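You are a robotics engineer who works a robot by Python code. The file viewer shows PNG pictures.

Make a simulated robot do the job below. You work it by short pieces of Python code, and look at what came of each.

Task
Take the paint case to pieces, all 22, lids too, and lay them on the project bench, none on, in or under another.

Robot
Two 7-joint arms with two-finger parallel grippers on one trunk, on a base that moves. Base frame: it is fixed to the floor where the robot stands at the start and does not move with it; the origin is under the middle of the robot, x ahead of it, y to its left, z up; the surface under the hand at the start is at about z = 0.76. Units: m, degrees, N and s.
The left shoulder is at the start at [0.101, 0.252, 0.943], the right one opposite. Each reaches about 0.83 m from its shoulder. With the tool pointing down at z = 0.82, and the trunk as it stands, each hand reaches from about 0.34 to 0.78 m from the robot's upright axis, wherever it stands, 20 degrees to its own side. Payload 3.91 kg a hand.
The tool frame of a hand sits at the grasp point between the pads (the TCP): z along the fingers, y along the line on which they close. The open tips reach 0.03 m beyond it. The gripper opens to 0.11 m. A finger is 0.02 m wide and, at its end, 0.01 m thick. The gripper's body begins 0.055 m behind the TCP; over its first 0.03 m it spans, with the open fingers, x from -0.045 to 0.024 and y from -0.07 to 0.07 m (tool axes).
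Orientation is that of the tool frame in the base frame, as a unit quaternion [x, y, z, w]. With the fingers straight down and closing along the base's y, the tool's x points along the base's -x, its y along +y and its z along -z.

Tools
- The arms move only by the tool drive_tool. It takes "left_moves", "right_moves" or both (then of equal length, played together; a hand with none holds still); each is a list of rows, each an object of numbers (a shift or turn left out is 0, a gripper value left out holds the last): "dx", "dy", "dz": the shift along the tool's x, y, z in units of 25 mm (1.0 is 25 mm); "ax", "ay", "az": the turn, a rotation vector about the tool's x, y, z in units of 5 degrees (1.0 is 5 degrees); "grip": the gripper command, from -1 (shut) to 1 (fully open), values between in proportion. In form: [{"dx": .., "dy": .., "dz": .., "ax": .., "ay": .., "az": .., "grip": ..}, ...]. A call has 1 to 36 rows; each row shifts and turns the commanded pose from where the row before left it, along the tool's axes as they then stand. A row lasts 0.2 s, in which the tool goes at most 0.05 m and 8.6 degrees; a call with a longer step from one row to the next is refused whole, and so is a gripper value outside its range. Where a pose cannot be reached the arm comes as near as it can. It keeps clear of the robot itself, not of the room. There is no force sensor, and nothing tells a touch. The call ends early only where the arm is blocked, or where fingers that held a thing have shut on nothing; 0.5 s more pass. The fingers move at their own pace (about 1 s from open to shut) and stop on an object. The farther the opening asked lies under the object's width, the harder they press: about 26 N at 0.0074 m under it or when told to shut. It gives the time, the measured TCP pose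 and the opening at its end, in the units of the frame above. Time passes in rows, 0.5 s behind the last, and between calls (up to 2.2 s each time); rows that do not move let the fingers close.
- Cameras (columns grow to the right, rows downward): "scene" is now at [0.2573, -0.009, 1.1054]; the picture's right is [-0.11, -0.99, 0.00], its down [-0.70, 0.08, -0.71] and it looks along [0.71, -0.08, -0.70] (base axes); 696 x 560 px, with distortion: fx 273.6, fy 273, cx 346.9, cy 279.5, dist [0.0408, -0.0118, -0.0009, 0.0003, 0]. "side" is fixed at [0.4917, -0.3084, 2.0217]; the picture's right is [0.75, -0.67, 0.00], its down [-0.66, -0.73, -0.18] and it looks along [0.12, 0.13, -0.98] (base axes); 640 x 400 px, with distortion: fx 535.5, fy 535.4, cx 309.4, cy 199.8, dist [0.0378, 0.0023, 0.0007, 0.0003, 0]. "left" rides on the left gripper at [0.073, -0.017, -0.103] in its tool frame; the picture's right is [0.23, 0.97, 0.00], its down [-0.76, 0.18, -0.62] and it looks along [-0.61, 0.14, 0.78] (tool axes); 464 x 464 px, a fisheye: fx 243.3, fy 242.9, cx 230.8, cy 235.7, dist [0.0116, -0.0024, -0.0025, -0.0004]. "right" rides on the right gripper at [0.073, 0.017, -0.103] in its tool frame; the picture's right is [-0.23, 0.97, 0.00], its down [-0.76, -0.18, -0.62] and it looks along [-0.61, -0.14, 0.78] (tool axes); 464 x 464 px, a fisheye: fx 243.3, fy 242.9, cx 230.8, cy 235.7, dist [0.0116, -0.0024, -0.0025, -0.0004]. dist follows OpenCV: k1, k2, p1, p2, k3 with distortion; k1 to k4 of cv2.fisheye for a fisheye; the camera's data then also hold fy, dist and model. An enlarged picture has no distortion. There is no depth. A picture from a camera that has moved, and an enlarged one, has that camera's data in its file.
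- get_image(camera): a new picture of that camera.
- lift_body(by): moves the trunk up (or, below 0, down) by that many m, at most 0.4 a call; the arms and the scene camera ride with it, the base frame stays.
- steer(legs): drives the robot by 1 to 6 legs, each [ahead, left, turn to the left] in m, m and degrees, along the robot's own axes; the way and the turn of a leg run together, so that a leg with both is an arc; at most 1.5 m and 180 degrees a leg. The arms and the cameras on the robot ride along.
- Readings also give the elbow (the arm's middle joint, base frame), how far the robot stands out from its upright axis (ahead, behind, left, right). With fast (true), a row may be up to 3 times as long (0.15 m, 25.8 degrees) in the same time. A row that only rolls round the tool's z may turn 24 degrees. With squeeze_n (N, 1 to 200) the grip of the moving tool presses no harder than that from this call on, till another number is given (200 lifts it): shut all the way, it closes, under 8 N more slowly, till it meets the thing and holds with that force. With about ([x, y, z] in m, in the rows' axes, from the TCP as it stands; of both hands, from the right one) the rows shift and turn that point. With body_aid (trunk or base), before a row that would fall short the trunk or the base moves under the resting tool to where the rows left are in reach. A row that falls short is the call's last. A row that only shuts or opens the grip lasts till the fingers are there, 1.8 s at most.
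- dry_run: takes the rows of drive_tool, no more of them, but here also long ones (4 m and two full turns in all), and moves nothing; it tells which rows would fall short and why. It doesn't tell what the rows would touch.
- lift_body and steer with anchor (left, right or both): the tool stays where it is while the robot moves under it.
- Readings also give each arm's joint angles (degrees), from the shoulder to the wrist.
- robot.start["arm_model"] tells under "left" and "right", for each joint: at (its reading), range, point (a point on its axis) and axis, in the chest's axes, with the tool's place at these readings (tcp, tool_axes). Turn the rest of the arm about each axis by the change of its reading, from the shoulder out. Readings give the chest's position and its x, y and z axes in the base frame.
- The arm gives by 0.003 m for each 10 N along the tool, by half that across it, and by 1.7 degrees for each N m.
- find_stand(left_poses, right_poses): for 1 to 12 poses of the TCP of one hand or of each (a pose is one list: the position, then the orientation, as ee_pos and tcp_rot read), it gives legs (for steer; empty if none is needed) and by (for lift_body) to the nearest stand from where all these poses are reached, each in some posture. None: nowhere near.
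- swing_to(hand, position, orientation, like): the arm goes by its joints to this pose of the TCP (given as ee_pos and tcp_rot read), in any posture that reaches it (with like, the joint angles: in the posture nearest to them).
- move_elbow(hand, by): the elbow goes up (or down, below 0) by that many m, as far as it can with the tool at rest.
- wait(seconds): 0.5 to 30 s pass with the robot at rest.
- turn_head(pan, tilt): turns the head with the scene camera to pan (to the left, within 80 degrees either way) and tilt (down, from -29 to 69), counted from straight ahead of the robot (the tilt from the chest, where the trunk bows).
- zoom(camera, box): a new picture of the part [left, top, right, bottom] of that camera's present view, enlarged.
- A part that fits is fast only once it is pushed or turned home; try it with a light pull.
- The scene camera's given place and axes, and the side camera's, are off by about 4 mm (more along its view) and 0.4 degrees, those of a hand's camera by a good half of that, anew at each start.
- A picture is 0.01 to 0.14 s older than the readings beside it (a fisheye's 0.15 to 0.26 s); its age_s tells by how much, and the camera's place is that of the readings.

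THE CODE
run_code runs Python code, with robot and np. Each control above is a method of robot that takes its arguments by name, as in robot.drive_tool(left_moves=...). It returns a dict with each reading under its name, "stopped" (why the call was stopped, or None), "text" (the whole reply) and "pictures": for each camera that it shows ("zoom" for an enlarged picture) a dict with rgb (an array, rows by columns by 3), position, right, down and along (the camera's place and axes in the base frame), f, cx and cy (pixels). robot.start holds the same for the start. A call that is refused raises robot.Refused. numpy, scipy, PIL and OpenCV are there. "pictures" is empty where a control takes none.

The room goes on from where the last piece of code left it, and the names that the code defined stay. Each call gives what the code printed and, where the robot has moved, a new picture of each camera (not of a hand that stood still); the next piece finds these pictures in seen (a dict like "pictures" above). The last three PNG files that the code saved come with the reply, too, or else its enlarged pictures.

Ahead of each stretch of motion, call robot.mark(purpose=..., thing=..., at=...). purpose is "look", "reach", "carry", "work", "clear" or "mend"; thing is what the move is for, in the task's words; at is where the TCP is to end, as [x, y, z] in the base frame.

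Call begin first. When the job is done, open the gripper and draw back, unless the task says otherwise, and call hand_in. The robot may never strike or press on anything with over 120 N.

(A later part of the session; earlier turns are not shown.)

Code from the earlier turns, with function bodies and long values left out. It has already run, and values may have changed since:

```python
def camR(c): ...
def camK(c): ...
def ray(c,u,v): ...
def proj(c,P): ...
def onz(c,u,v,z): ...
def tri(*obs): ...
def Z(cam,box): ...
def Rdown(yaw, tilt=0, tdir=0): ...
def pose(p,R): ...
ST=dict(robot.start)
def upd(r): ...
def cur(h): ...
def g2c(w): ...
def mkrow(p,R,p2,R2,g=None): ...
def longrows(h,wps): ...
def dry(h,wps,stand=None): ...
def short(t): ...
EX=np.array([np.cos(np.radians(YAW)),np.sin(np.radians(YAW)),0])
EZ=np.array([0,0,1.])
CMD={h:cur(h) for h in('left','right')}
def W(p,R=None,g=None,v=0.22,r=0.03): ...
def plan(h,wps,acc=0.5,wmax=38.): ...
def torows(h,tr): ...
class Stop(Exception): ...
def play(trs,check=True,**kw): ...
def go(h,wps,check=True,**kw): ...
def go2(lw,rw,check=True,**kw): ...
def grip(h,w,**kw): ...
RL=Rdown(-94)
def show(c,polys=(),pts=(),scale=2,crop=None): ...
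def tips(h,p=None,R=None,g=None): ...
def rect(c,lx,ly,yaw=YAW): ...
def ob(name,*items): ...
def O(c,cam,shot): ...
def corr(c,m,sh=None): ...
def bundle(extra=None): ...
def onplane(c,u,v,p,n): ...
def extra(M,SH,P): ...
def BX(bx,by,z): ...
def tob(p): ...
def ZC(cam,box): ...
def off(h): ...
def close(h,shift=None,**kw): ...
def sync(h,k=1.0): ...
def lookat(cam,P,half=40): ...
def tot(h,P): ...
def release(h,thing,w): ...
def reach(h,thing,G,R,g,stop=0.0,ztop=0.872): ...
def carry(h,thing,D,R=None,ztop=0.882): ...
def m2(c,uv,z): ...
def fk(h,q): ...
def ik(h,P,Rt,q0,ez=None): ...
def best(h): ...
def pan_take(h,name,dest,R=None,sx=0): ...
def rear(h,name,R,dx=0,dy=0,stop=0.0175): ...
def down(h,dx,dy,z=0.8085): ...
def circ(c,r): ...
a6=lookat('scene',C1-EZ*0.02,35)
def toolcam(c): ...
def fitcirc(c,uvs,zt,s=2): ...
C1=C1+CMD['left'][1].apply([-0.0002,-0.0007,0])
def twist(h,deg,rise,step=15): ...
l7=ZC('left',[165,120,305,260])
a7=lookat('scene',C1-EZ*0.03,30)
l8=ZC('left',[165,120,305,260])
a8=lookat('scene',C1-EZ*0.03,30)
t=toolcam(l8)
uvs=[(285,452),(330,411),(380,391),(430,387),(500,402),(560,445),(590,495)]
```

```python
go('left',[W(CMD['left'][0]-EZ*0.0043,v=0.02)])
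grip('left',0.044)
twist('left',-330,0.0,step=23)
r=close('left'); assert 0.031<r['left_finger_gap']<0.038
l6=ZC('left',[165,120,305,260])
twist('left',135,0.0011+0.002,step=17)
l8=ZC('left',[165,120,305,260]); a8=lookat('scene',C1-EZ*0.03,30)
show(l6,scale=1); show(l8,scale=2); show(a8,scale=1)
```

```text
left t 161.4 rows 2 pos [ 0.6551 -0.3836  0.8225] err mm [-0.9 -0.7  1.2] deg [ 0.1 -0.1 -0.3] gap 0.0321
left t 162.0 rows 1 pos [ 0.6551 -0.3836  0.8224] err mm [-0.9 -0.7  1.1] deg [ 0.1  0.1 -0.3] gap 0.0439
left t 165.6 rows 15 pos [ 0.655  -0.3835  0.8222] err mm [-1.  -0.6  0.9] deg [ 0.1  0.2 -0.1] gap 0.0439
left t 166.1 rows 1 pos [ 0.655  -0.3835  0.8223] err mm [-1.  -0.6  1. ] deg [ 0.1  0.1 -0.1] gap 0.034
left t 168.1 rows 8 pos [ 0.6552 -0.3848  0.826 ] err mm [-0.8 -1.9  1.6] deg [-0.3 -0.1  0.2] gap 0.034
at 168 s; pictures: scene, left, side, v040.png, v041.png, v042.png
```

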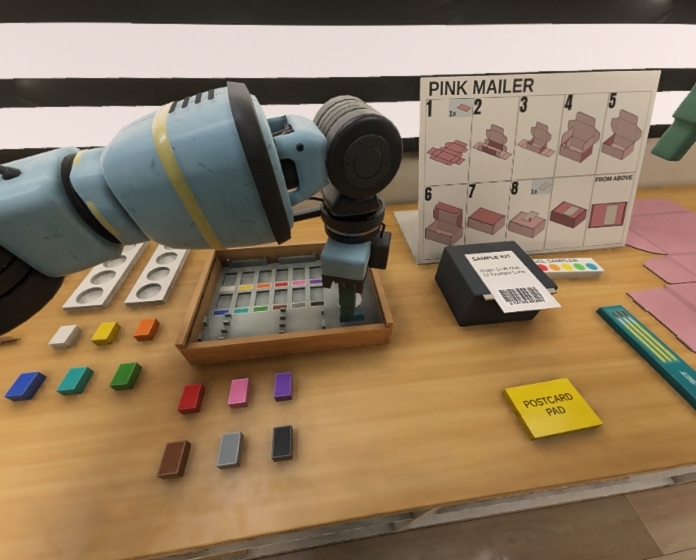

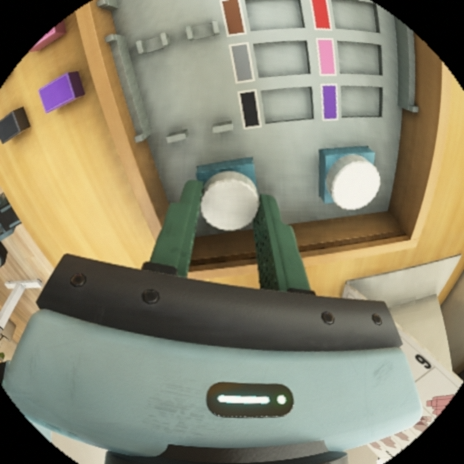

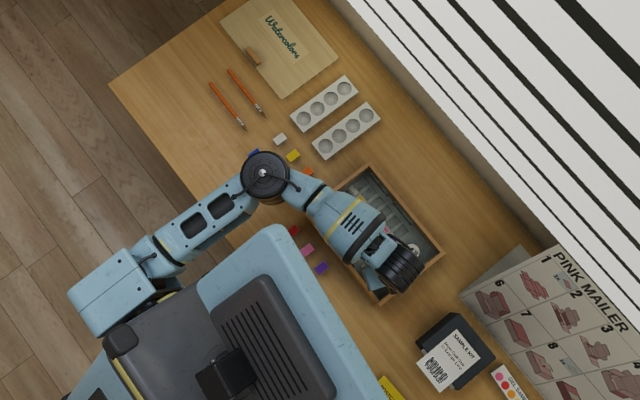

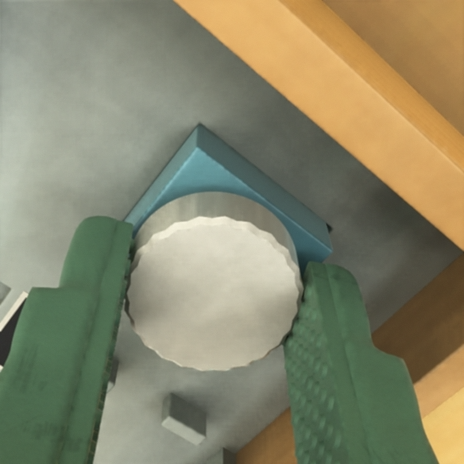

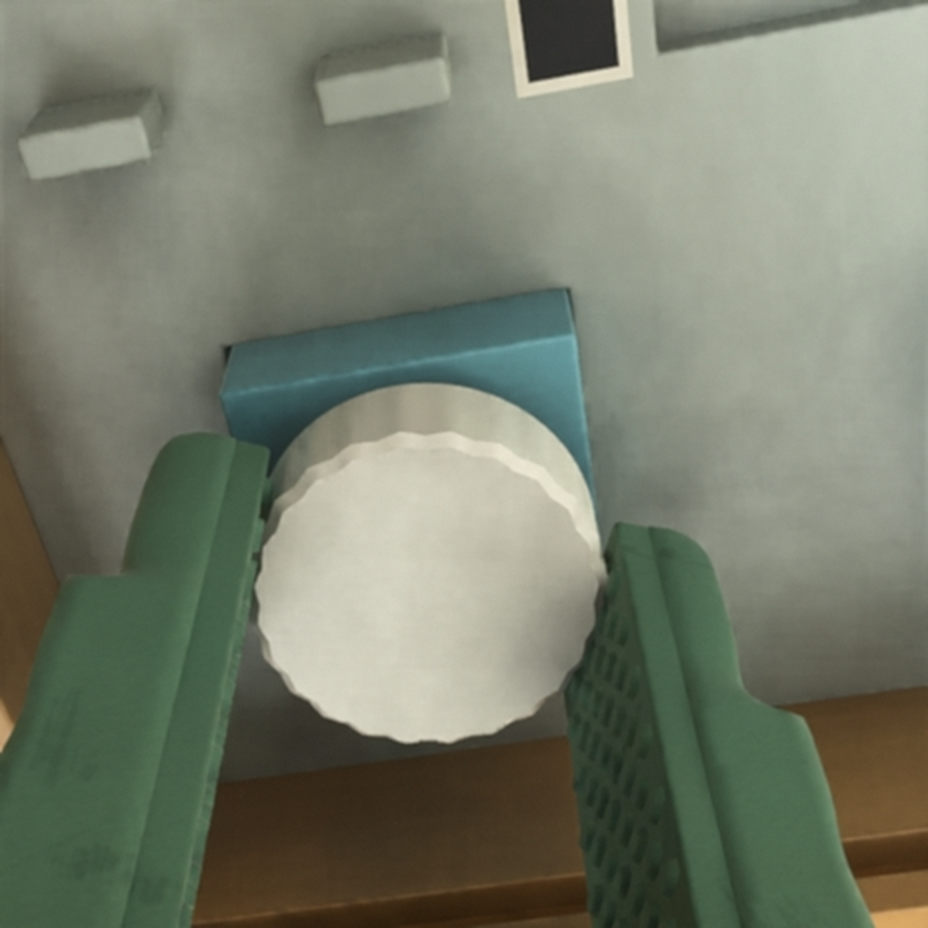

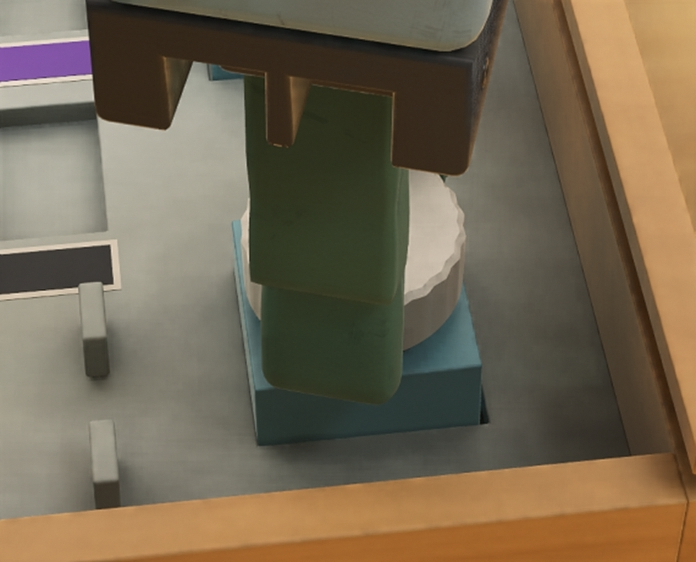

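```python
twist('left',95,0.0008,step=19)
l8=ZC('left',[165,120,305,260]); a8=lookat('scene',C1-EZ*0.03,30)
show(l8,scale=1); show(a8,scale=1)
```

```text
left t 169.6 rows 5 pos [ 0.6542 -0.3841  0.8257] err mm [-1.8 -1.2  0.5] deg [-0.  -0.1  0.3] gap 0.034
at 170 s; pictures: scene, left, side, v043.png, v044.png
```

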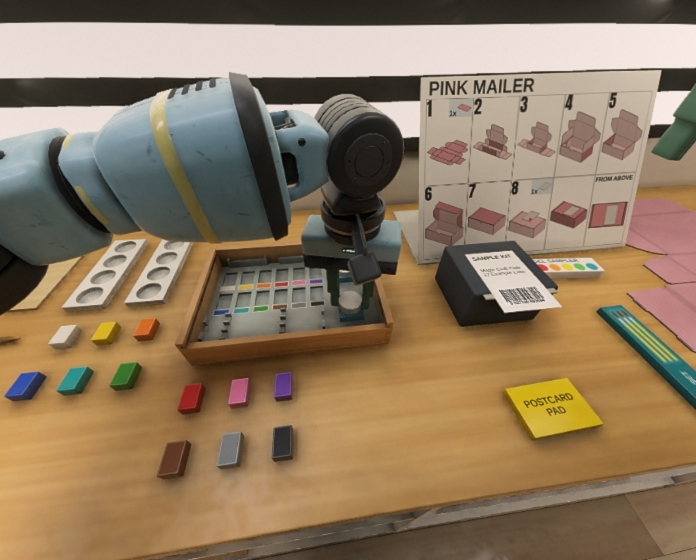

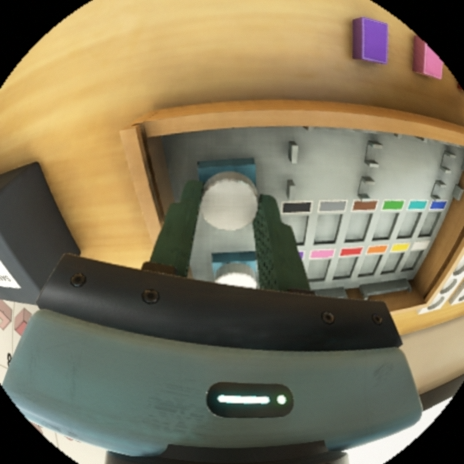

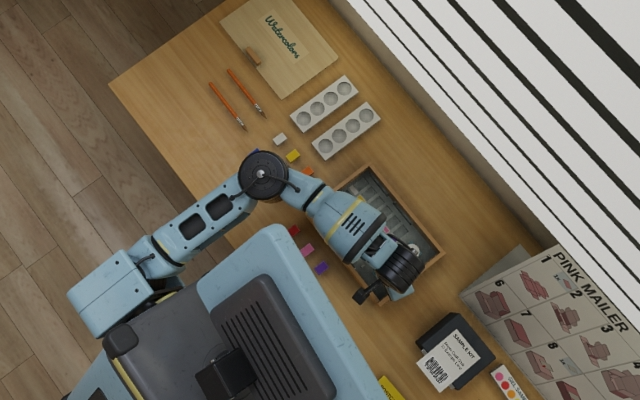

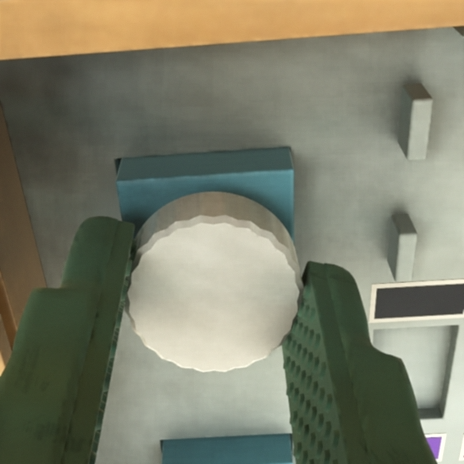

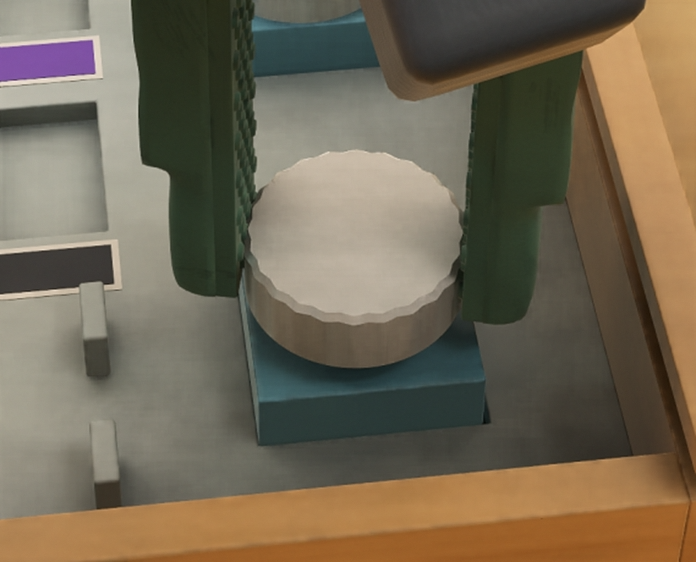

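```python
DC1=BX(-112,-185,0.7918)
robot.mark(purpose='carry',thing='screw cap of the front water pot',at=DC1.tolist())
go('left',[W(CMD['left'][0]+EZ*0.012,v=0.04)])
a8=lookat('scene',C1-EZ*0.03,30); show(a8,scale=1)
```

```text
left t 170.3 rows 2 pos [ 0.6548 -0.3836  0.8383] err mm [-1.2 -0.7  1.1] deg [-0.1 -0.1  0.1] gap 0.034
at 170 s; pictures: scene, left, side, v045.png
```

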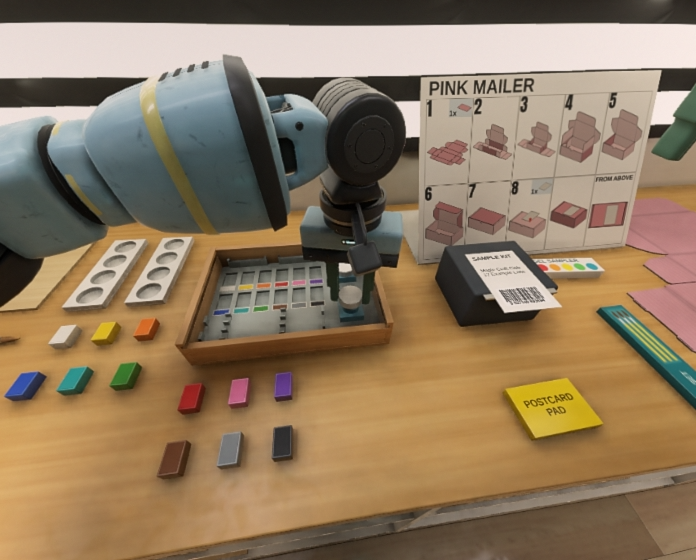

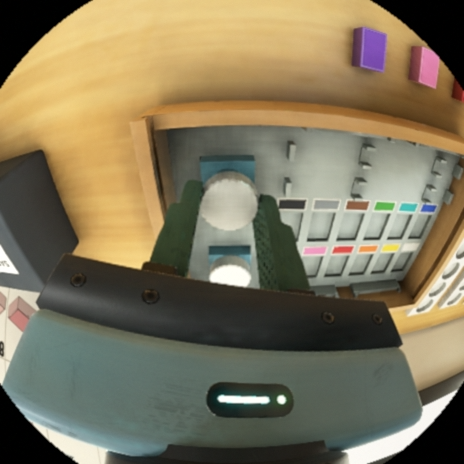

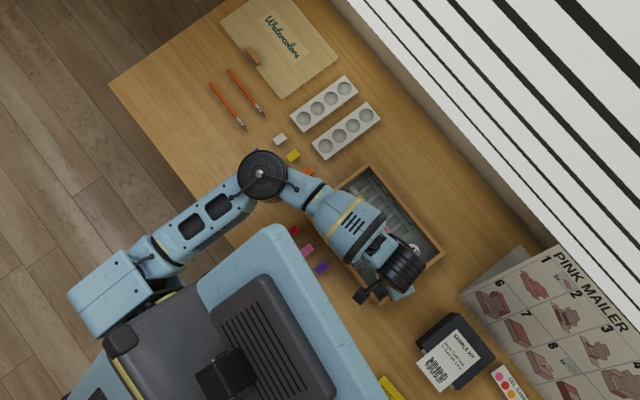

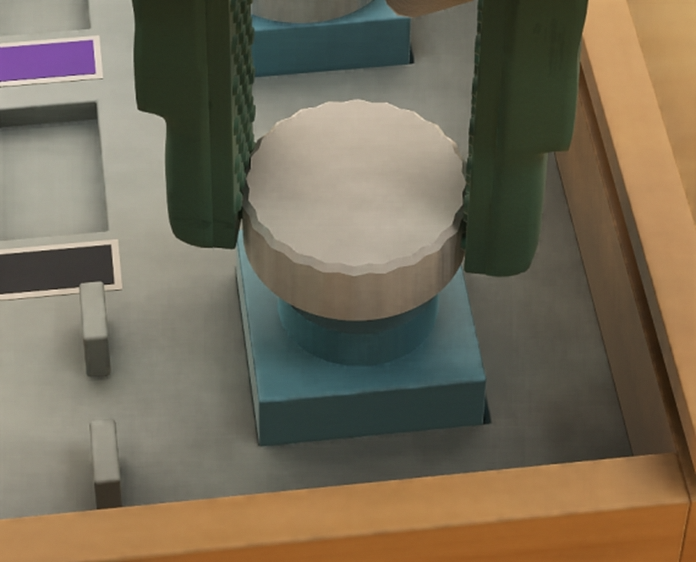

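```python
p1=CMD['left'][0].copy();p1[2]=0.862; p2=DC1.copy();p2[2]=0.852
r=go('left',[W(p1,v=0.12,r=0.012),W(p2,RL,r=0.03),W(DC1+EZ*0.008,v=0.13,r=0),W(DC1,v=0.04)])
assert 0.031<r['left_finger_gap']<0.038
l7=ZC('left',[165,120,305,260])
release('left','screw cap of the front water pot',0.047)
l8=ZC('left',[165,120,305,260])
J1=BX(53.0,-221.5,0.8075)
reach('left','front water pot',J1,RL,0.047,ztop=0.86)
l6=ZC('left',[165,120,305,260])
```

```text
left t 173.8 rows 16 pos [ 0.4925 -0.3344  0.7937] err mm [-0.2  1.1  1.9] deg [0.2 0.3 0.1] gap 0.0327
left t 174.3 rows 1 pos [ 0.4923 -0.3343  0.7936] err mm [-0.4  1.2  1.8] deg [-0.  -0.2  0. ] gap 0.0464
left t 176.7 rows 10 pos [ 0.6526 -0.3839  0.8086] err mm [-2.1 -0.4  1.1] deg [0. 0. 0.] gap 0.0464
  at [  50.9 -222.1  808.6]
at 177 s; pictures: scene, left, side, 365_zoom.png, 367_zoom.png, 370_zoom.png
```

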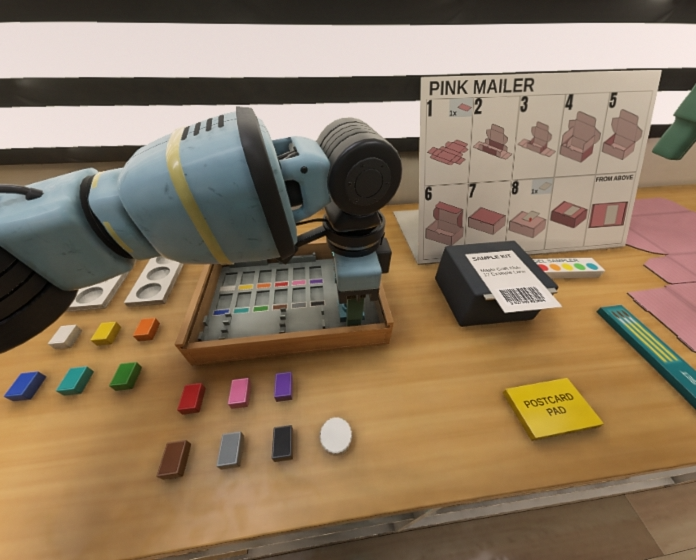

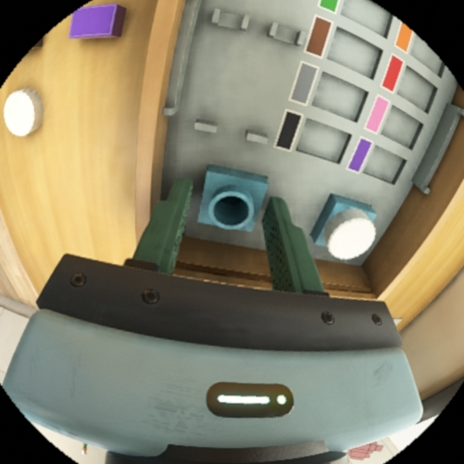

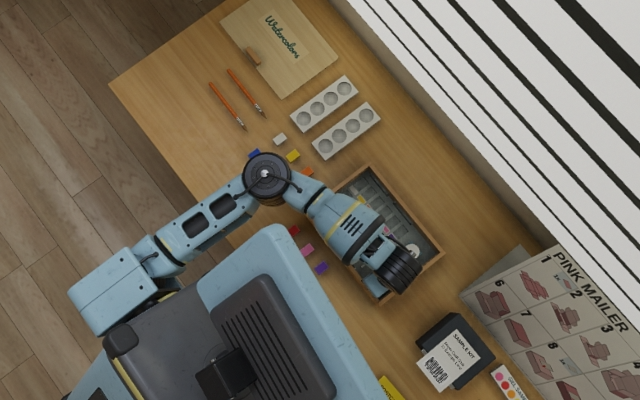

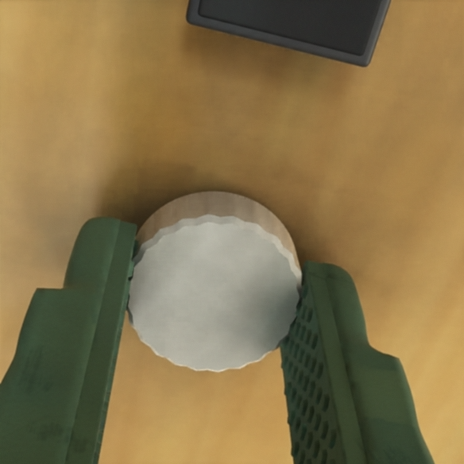

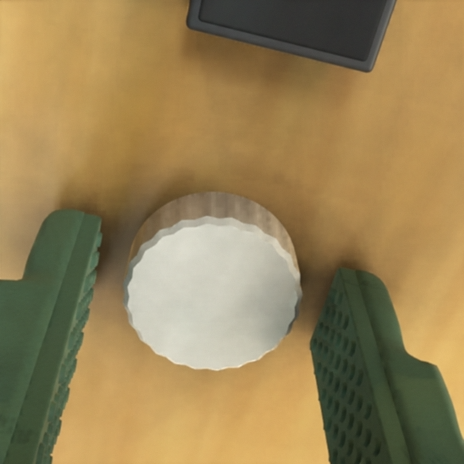

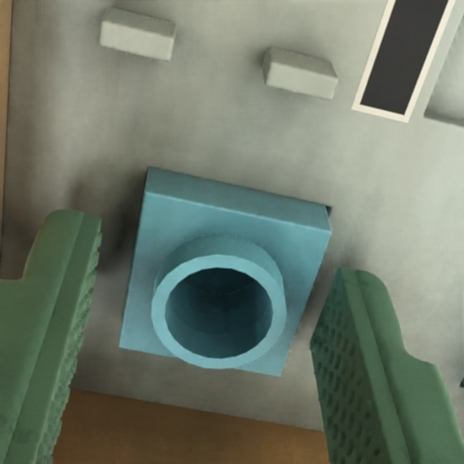

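```python
r=close('left'); assert 0.032<r['left_finger_gap']<0.038
DJ1=BX(-112,-255,0.803)
robot.mark(purpose='carry',thing='front water pot',at=DJ1.tolist())
p0=CMD['left'][0].copy();p1=p0.copy();p1[2]=0.874;p2=DJ1.copy();p2[2]=0.868
r=go('left',[W(p0+EZ*0.012,v=0.05,r=0),W(p1,v=0.15,r=0.015),W(p2,Rdown(-184),r=0.03),W(DJ1+EZ*0.01,v=0.1)])
l8=ZC('left',[165,120,305,260]); show(l8,scale=2)
```

```text
left t 177.7 rows 1 pos [ 0.6526 -0.384   0.8088] err mm [-2.1 -0.5  1.3] deg [ 0.1 -0.1  0.2] gap 0.0348
left t 181.9 rows 19 pos [ 0.4868 -0.4056  0.8147] err mm [-1.  -0.2  1.7] deg [0.1 0.3 0.2] gap 0.0348
at 182 s; pictures: scene, left, side, v046.png
```

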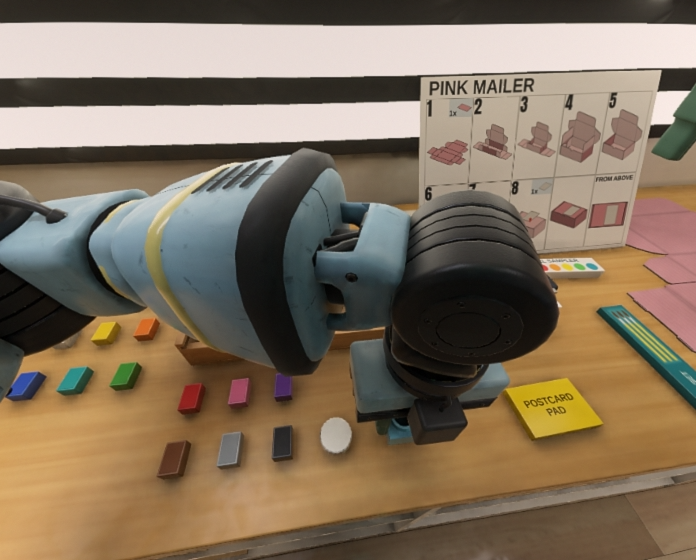

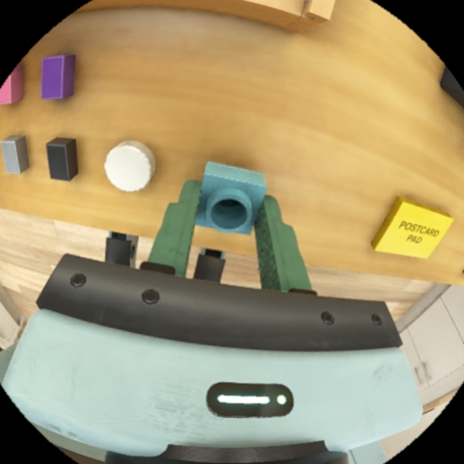

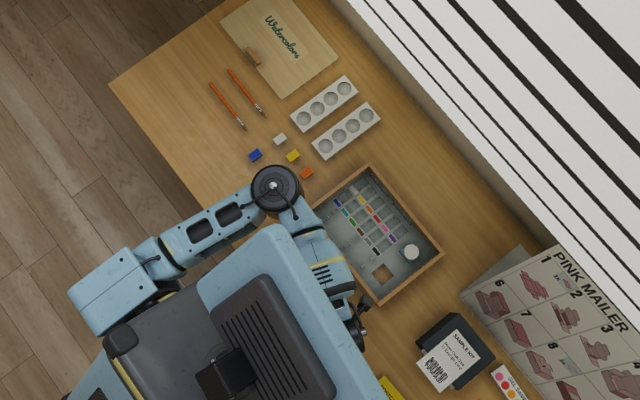

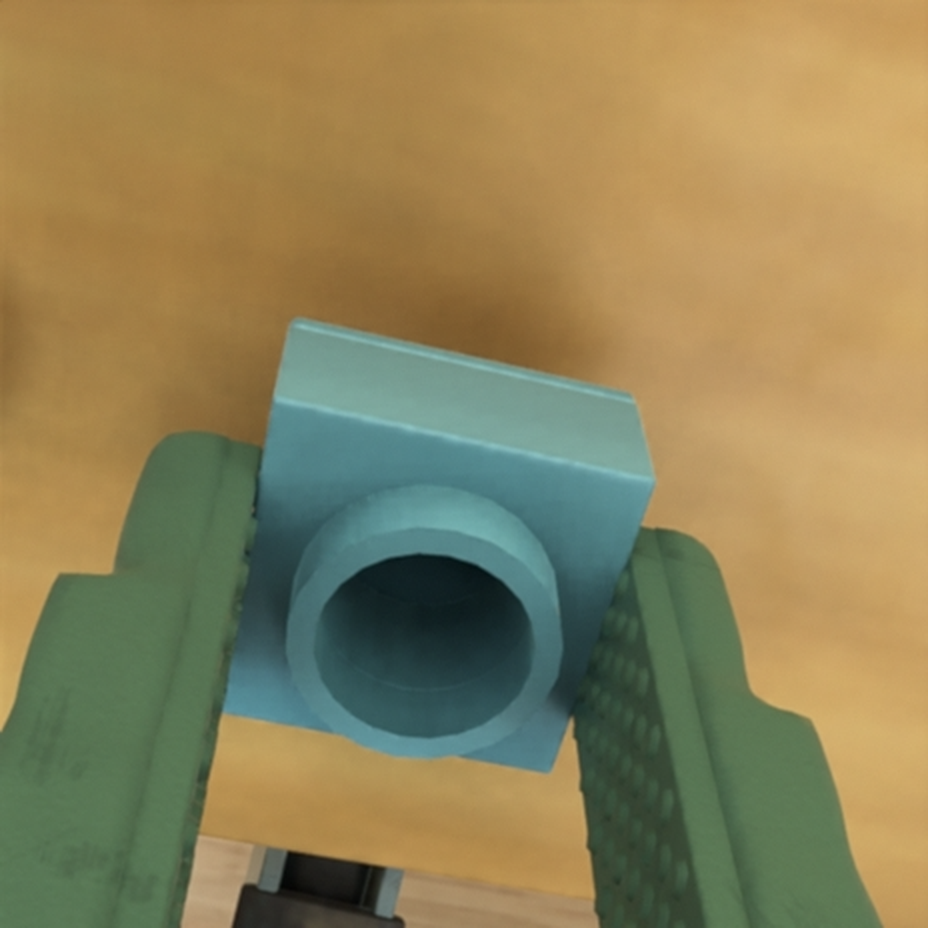

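```python
t=toolcam(l8); q=onz(t,274/2-.5,401/2-.5,0.0228); q2=onz(t,654/2-.5,481/2-.5,0.0228); print(q*1000,q2*1000)
zb=np.mean([onplane(t,297/2-.5,317/2-.5,q,np.array([1,0,0]))[2],onplane(t,631/2-.5,393/2-.5,q2,np.array([1,0,0]))[2]]); print(zb)
assert 0.038<zb<0.046
DJ1[2]=0.759+zb
go('left',[W(DJ1,v=0.04)])
l7=ZC('left',[165,120,305,260])
release('left','front water pot',0.047)
l8=ZC('left',[165,120,305,260]); show(l8,scale=1)
C2=BX(134.8,-221.3,0.8185)
robot.mark(purpose='reach',thing='screw cap of the rear water pot',at=C2.tolist())
p1=CMD['left'][0].copy();p1[2]=0.828; p2=p1.copy(); p2[2]=0.864
go('left',[W(p1,v=0.12,r=0),W(p2,v=0.14,r=0.02),W(C2+EZ*0.045,Rdown(-236),r=0.02),W(C2+EZ*0.015,Rdown(-240),v=0.08)])
l6=ZC('left',[165,120,305,260]); show(l6,scale=2); print(ST['left_joint angles'],tob(cur('left')[0]))
```

```text
[ 17.0583 -17.9212  22.8   ] [17.2106 18.3661 22.8   ]
0.043124412461484754
left t 182.7 rows 2 pos [ 0.4872 -0.4059  0.8032] err mm [-0.6 -0.5  1.1] deg [0.1 0.3 0.2] gap 0.0348
left t 183.3 rows 1 pos [ 0.4869 -0.4057  0.8031] err mm [-0.9 -0.3  1. ] deg [-0.  -0.1  0.2] gap 0.047
Traceback (most recent call last):
  File "code61", line 13, in <module>
    go('left',[W(p1,v=0.12,r=0),W(p2,v=0.14,r=0.02),W(C2+EZ*0.045,Rdown(-236),r=0.02),W(C2+EZ*0.015,Rdown(-240),v=0.08)])
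    ~~^^^^^^^^^^^^^^^^^^^^^^^^^^^^^^^^^^^^^^^^^^^^^^^^^^^^^^^^^^^^^^^^^^^^^^^^^^^^^^^^^^^^^^^^^^^^^^^^^^^^^^^^^^^^^^^^^^^
  File "code11", line 60, in go
    def go(h,wps,check=True,**kw): return play({h:plan(h,wps)},check,**kw)
                                          ~~~~^^^^^^^^^^^^^^^^^^^^^^^^^^^^
  File "code11", line 50, in play
    if 'fall short' in t: raise Stop('dry: '+t)
                          ^^^^^^^^^^^^^^^^^^^^^
Stop: dry: left hand would fall short: row 12, 13 (row 12: joint 7 at its end (1 is at the shoulder); short by 0.007 m and 2.0 degrees; another posture of the arm reaches the last pose; with body_aid the robot looks for a place from which the rows are in reach)
at 183 s; pictures: scene, left, side, v047.png
```

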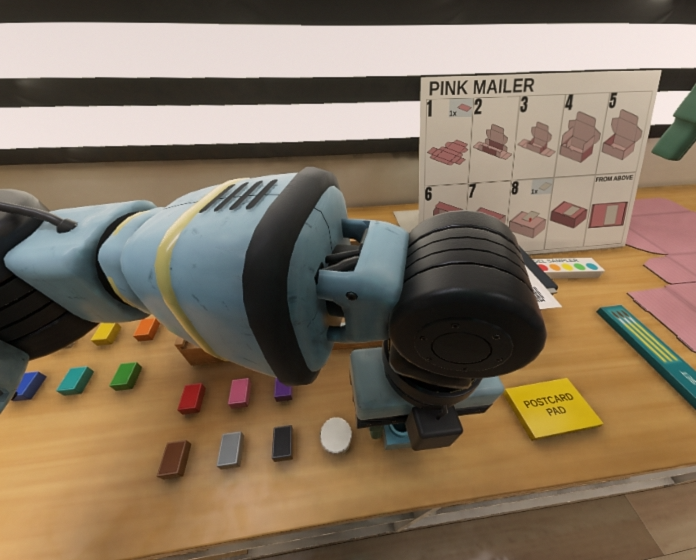

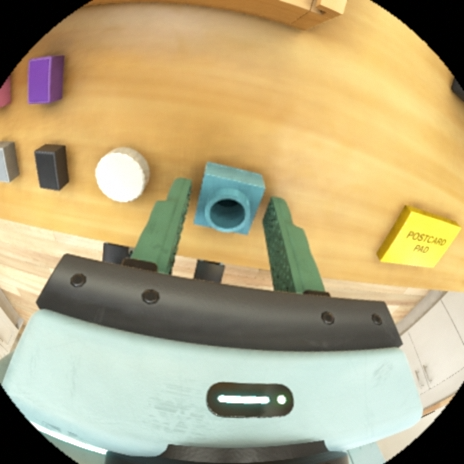

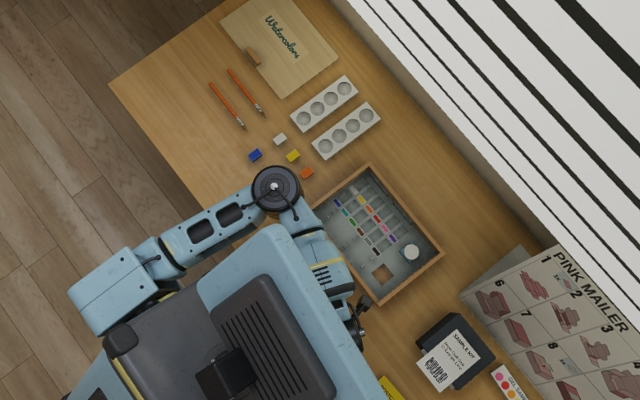

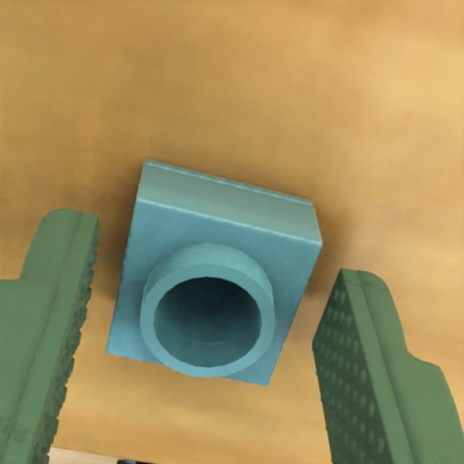

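```python
go('left',[W(p1,v=0.12,r=0),W(p2,v=0.14,r=0.02),W(C2+EZ*0.045,Rdown(-218),r=0.02),W(C2+EZ*0.015,Rdown(-222),v=0.08)])
l6=ZC('left',[165,120,305,260]); show(l6,scale=2); print(ST['left_joint angles'],tob(cur('left')[0]))
```

```text
left t 186.1 rows 12 pos [ 0.7361 -0.392   0.8357] err mm [-0.2 -3.   2.2] deg [ 0.1  0.3 -0.1] gap 0.047
[134.6, -3.3, -83.5, 56.9, 91.7, -98.5, -157.2] [ 134.8 -224.3  835.7]
at 186 s; pictures: scene, left, side, v048.png
```

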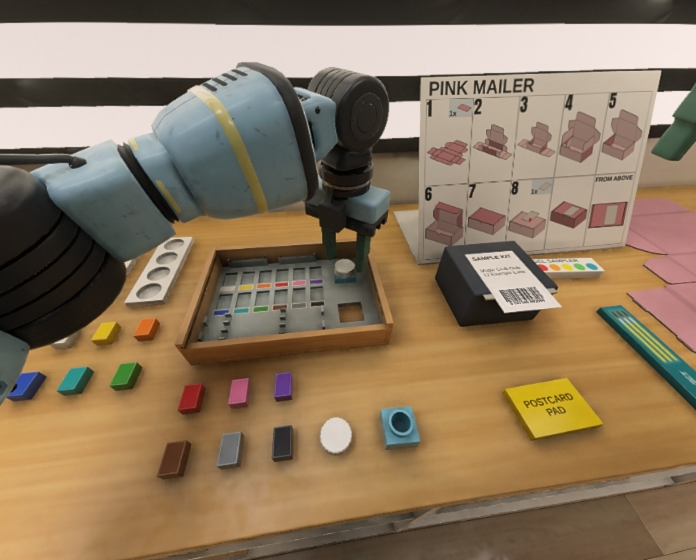

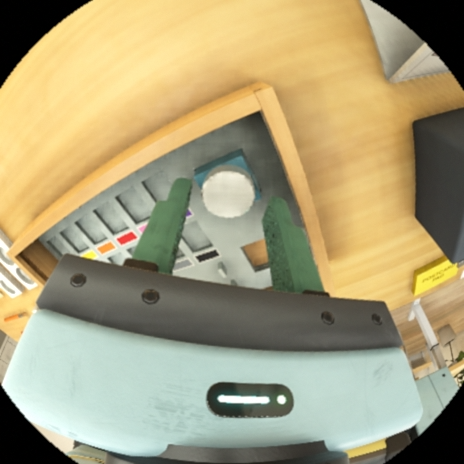

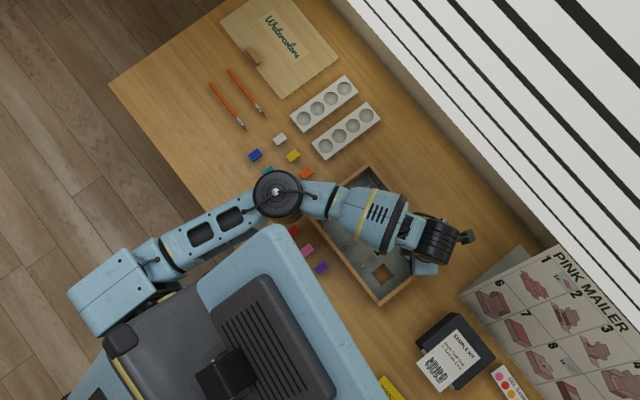

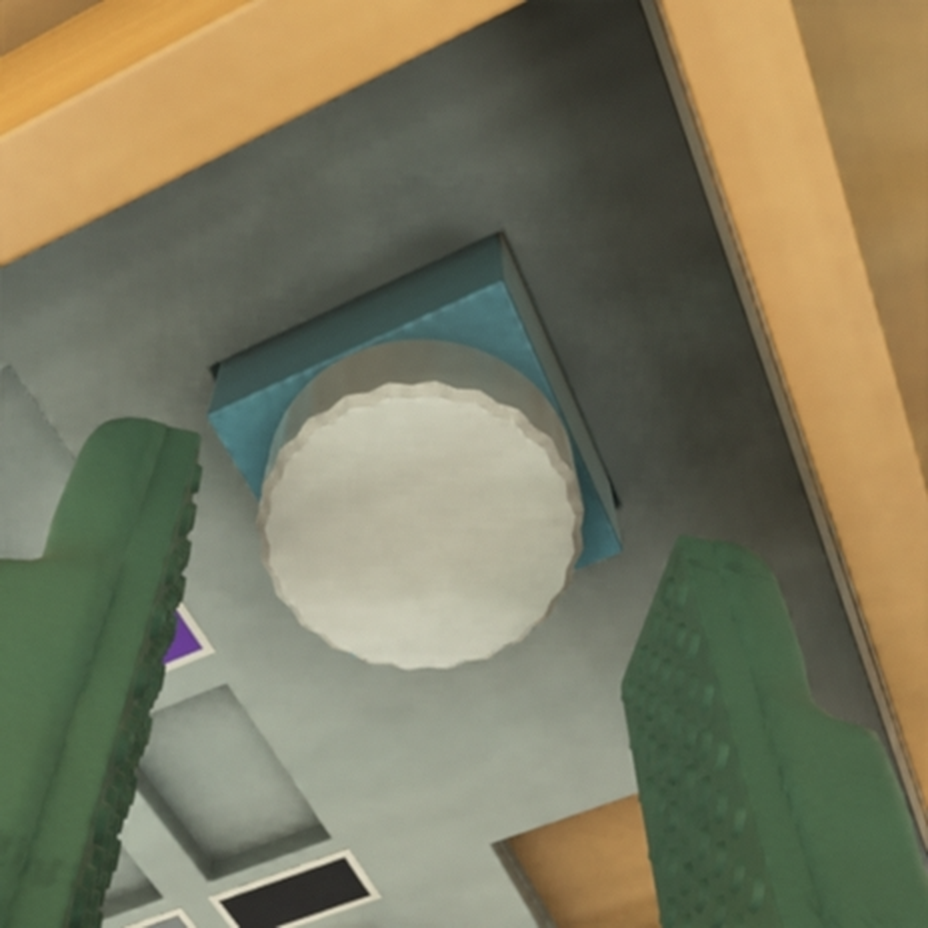

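```python
t=toolcam(l6)
uvs=[(259,520),(275,590),(330,648),(420,669),(500,652),(560,598),(583,525),(553,443),(495,398),(425,382),(350,394),(293,434)]
for zt in(0.036,0.038,0.04): print(zt,fitcirc(l6,uvs,zt))
for zt in(0.048,0.050,0.052):
    q=[onz(t,u/2-.5,v/2-.5,zt)*1000 for u,v in[(209,416),(503,280),(622,550)]]; print((q[0]+q[2])/2,np.linalg.norm(q[0]-q[1]),np.linalg.norm(q[2]-q[1]))
print(tob(fk('left',ST['left_joint angles'])[0]))
a6=lookat('scene',C2-EZ*0.02,30); show(a6,tips('left')+[circ(BX(135,-222.7,0.7975),0.0177)],scale=1)
c6=lookat('right',C2-EZ*0.02,30); show(c6,tips('left')+[circ(BX(135,-222.7,0.7975),0.0177)],scale=2)
```

```text
0.036 (array([-0.6947, -0.4134]), np.float64(34.85929284202722))
0.038 (array([-1.787 , -0.1838]), np.float64(35.36565762881799))
0.04 (array([-2.8793,  0.0458]), np.float64(35.87202241560874))
[-0.8334 -0.2205 48.    ] 35.368027226887065 35.22378479041596
[-1.84   -0.0067 50.    ] 35.84059487063111 35.6944251480297
[-2.8466  0.207  52.    ] 36.31316251437514 36.16506550564339
[ 134.7 -223.5  836. ]
at 186 s; pictures: v049.png, v050.png
```

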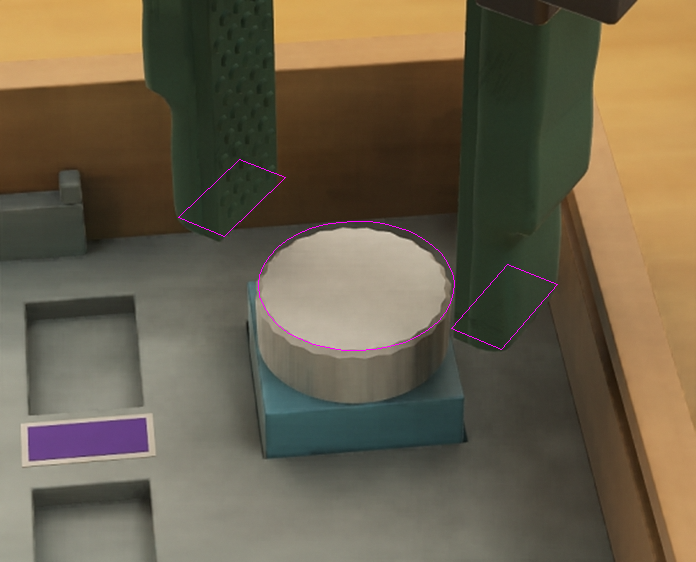

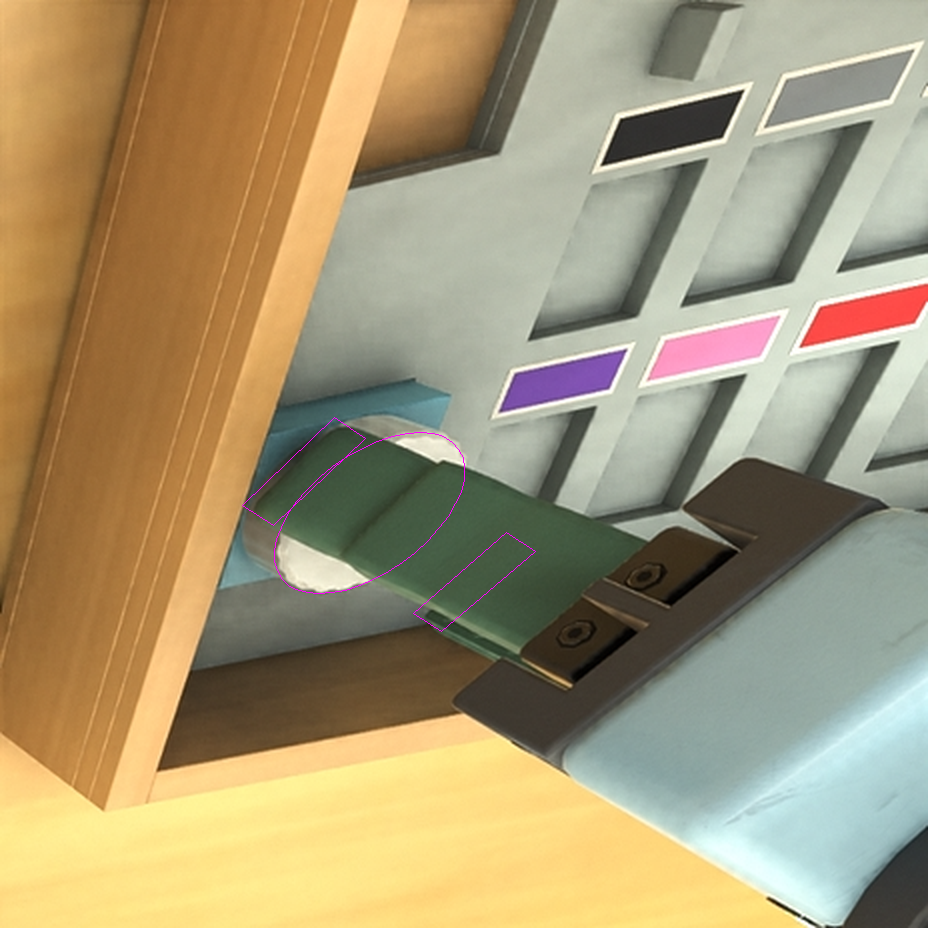

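```python
CMD['left']=(CMD['left'][0]+EZ*0.002,CMD['left'][1])
C2=C2+CMD['left'][1].apply([-0.0016,-0.0003,0])
go('left',[W(C2,v=0.05)])
r=close('left'); assert 0.031<r['left_finger_gap']<0.038
l7=ZC('left',[165,120,305,260])
robot.mark(purpose='work',thing='screw cap of the rear water pot',at=(C2+EZ*0.006).tolist())
twist('left',24,0.0002,step=8)
l8=ZC('left',[165,120,305,260])
b=ZC('side',[290,150,460,320]); show(l7,scale=1); show(l8,scale=1); show(b,[rect(BX(96,-135.75,0.812),0.192,0.2715)],scale=1)
```

```text
left t 187.0 rows 3 pos [ 0.7343 -0.3885  0.8186] err mm [-1.  -0.8  0.1] deg [-0.   0.3  0.1] gap 0.047
left t 187.8 rows 1 pos [ 0.7344 -0.3884  0.8187] err mm [-0.9 -0.7  0.2] deg [-0.   0.3  0.1] gap 0.0338
left t 188.8 rows 3 pos [ 0.7346 -0.3885  0.819 ] err mm [-0.7 -0.8  0.3] deg [-0.1  0.  -0.2] gap 0.0338
at 189 s; pictures: scene, left, side, v051.png, v052.png, v053.png
```

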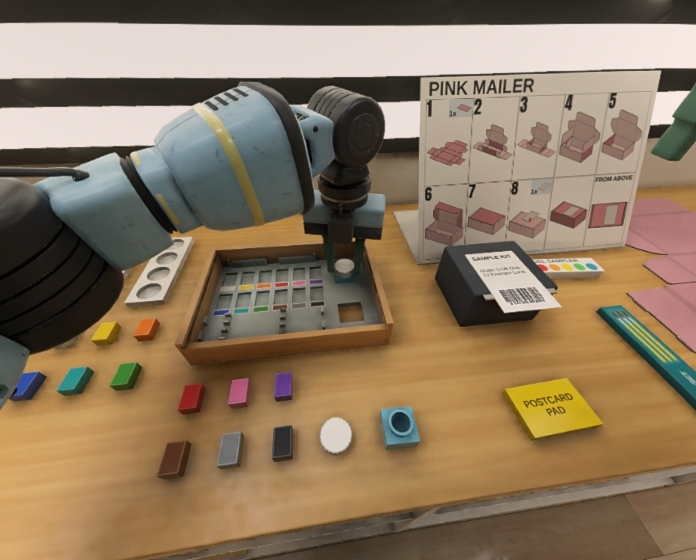

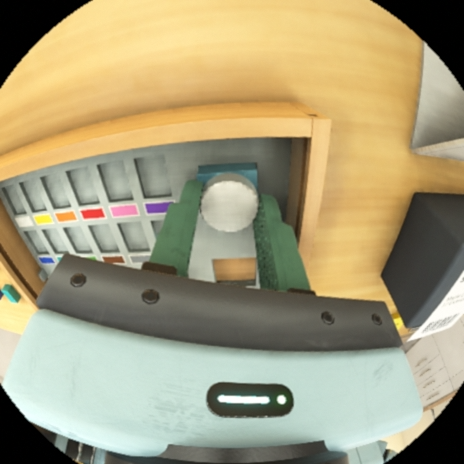

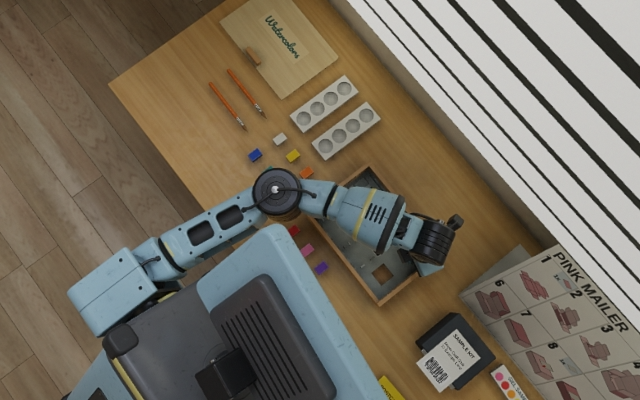

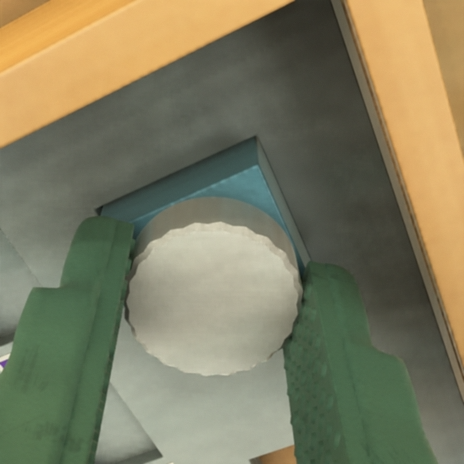

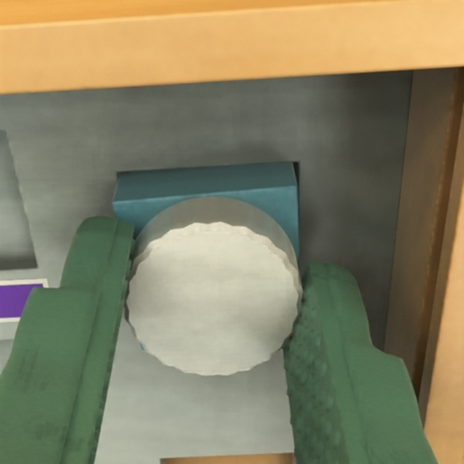

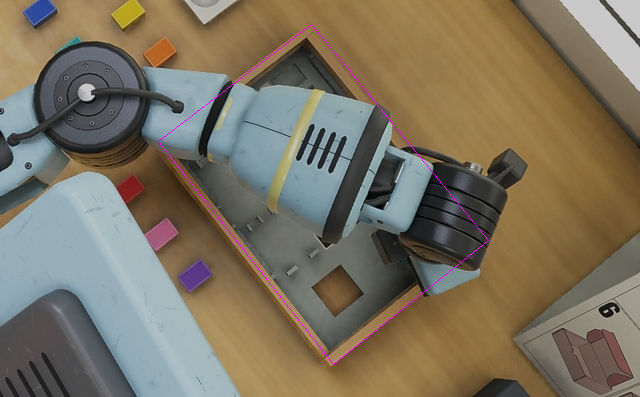

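```python
twist('left',276,0.0023,step=20)
grip('left',0.044)
twist('left',-300,0.0,step=23)
r=close('left'); assert 0.031<r['left_finger_gap']<0.038
a7=lookat('scene',C2-EZ*0.03,30)
twist('left',268,0.0022+0.002,step=20)
l8=ZC('left',[165,120,305,260]); a8=lookat('scene',C2-EZ*0.03,30)
show(a7,scale=1); show(l8,scale=1); show(a8,scale=1)
```

```text
left t 192.1 rows 14 pos [ 0.735  -0.3877  0.8217] err mm [-0.3 -0.   0.7] deg [-0.2 -0.3  0.3] gap 0.0338
left t 192.6 rows 1 pos [ 0.7342 -0.3877  0.8209] err mm [-1.1 -0.  -0.1] deg [ 0.2  0.1 -0.2] gap 0.044
left t 195.8 rows 14 pos [ 0.735  -0.3877  0.8218] err mm [-0.3 -0.   0.8] deg [ 0.3  0.1 -0.3] gap 0.044
left t 196.4 rows 1 pos [ 0.7351 -0.3877  0.8217] err mm [-0.2 -0.   0.7] deg [ 0.1  0.1 -0.1] gap 0.0318
left t 199.6 rows 14 pos [ 0.7338 -0.3882  0.8252] err mm [-1.5 -0.5  0. ] deg [ 0.2  0.2 -0.1] gap 0.0318
at 200 s; pictures: scene, left, side, v054.png, v055.png, v056.png
```

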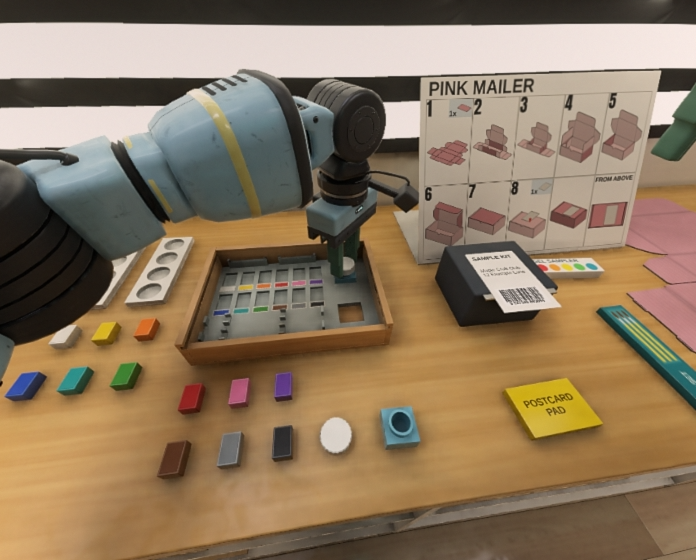

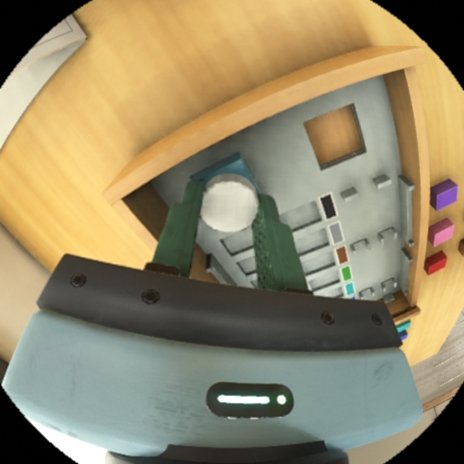

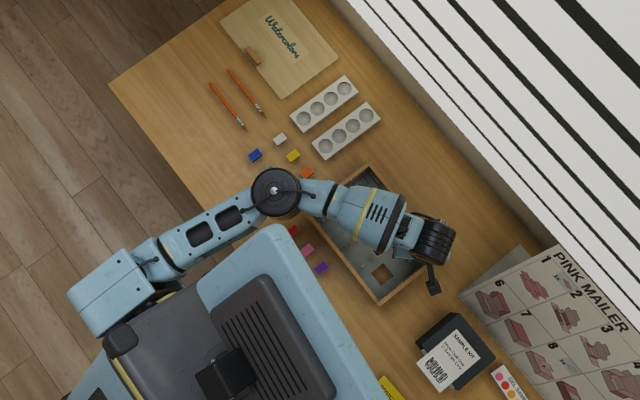

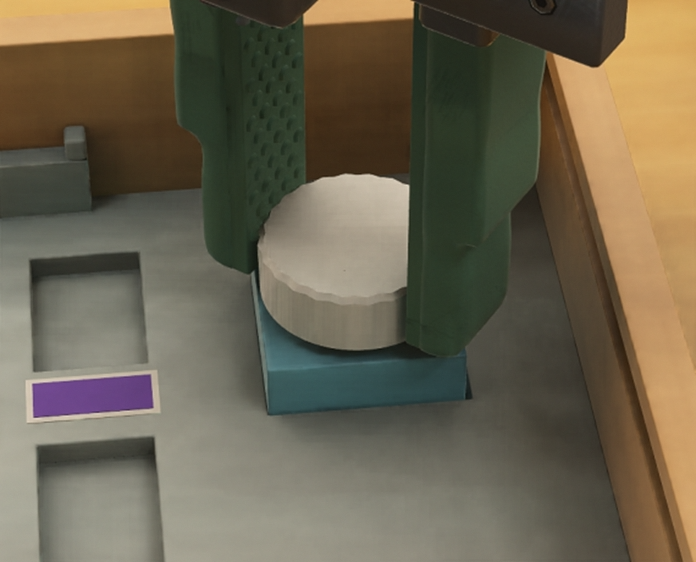

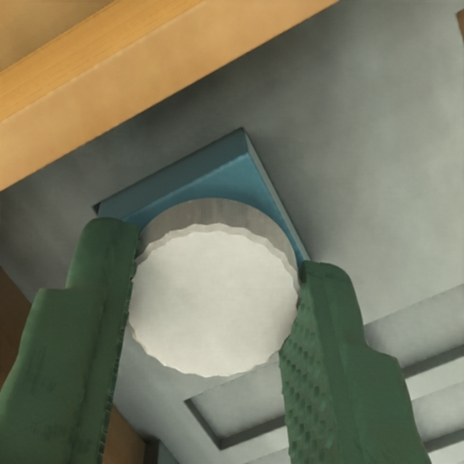

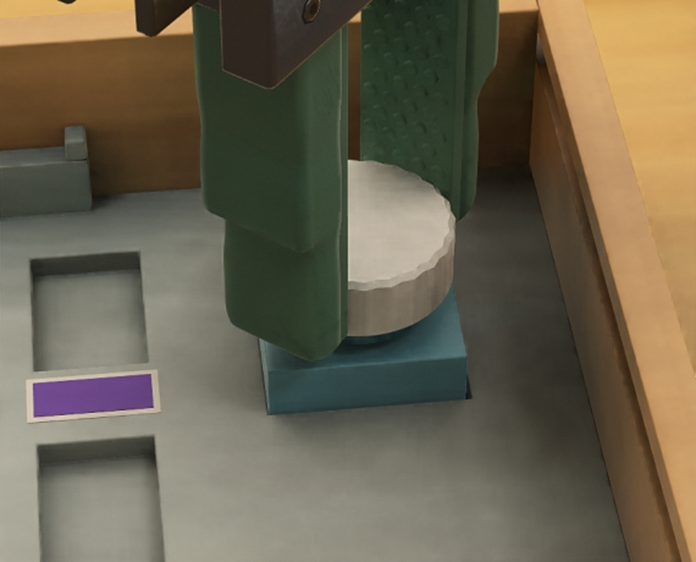

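```python
DC2=BX(-50,-185,0.7925)
robot.mark(purpose='carry',thing='screw cap of the rear water pot',at=DC2.tolist())
go('left',[W(CMD['left'][0]+EZ*0.010,v=0.04)])
a8=lookat('scene',C2-EZ*0.03,30); show(a8,scale=1)
```

```text
left t 200.4 rows 2 pos [ 0.7347 -0.388   0.8349] err mm [-0.6 -0.3 -0.3] deg [ 0.1  0.  -0.1] gap 0.0318
at 200 s; pictures: scene, left, side, v057.png
```

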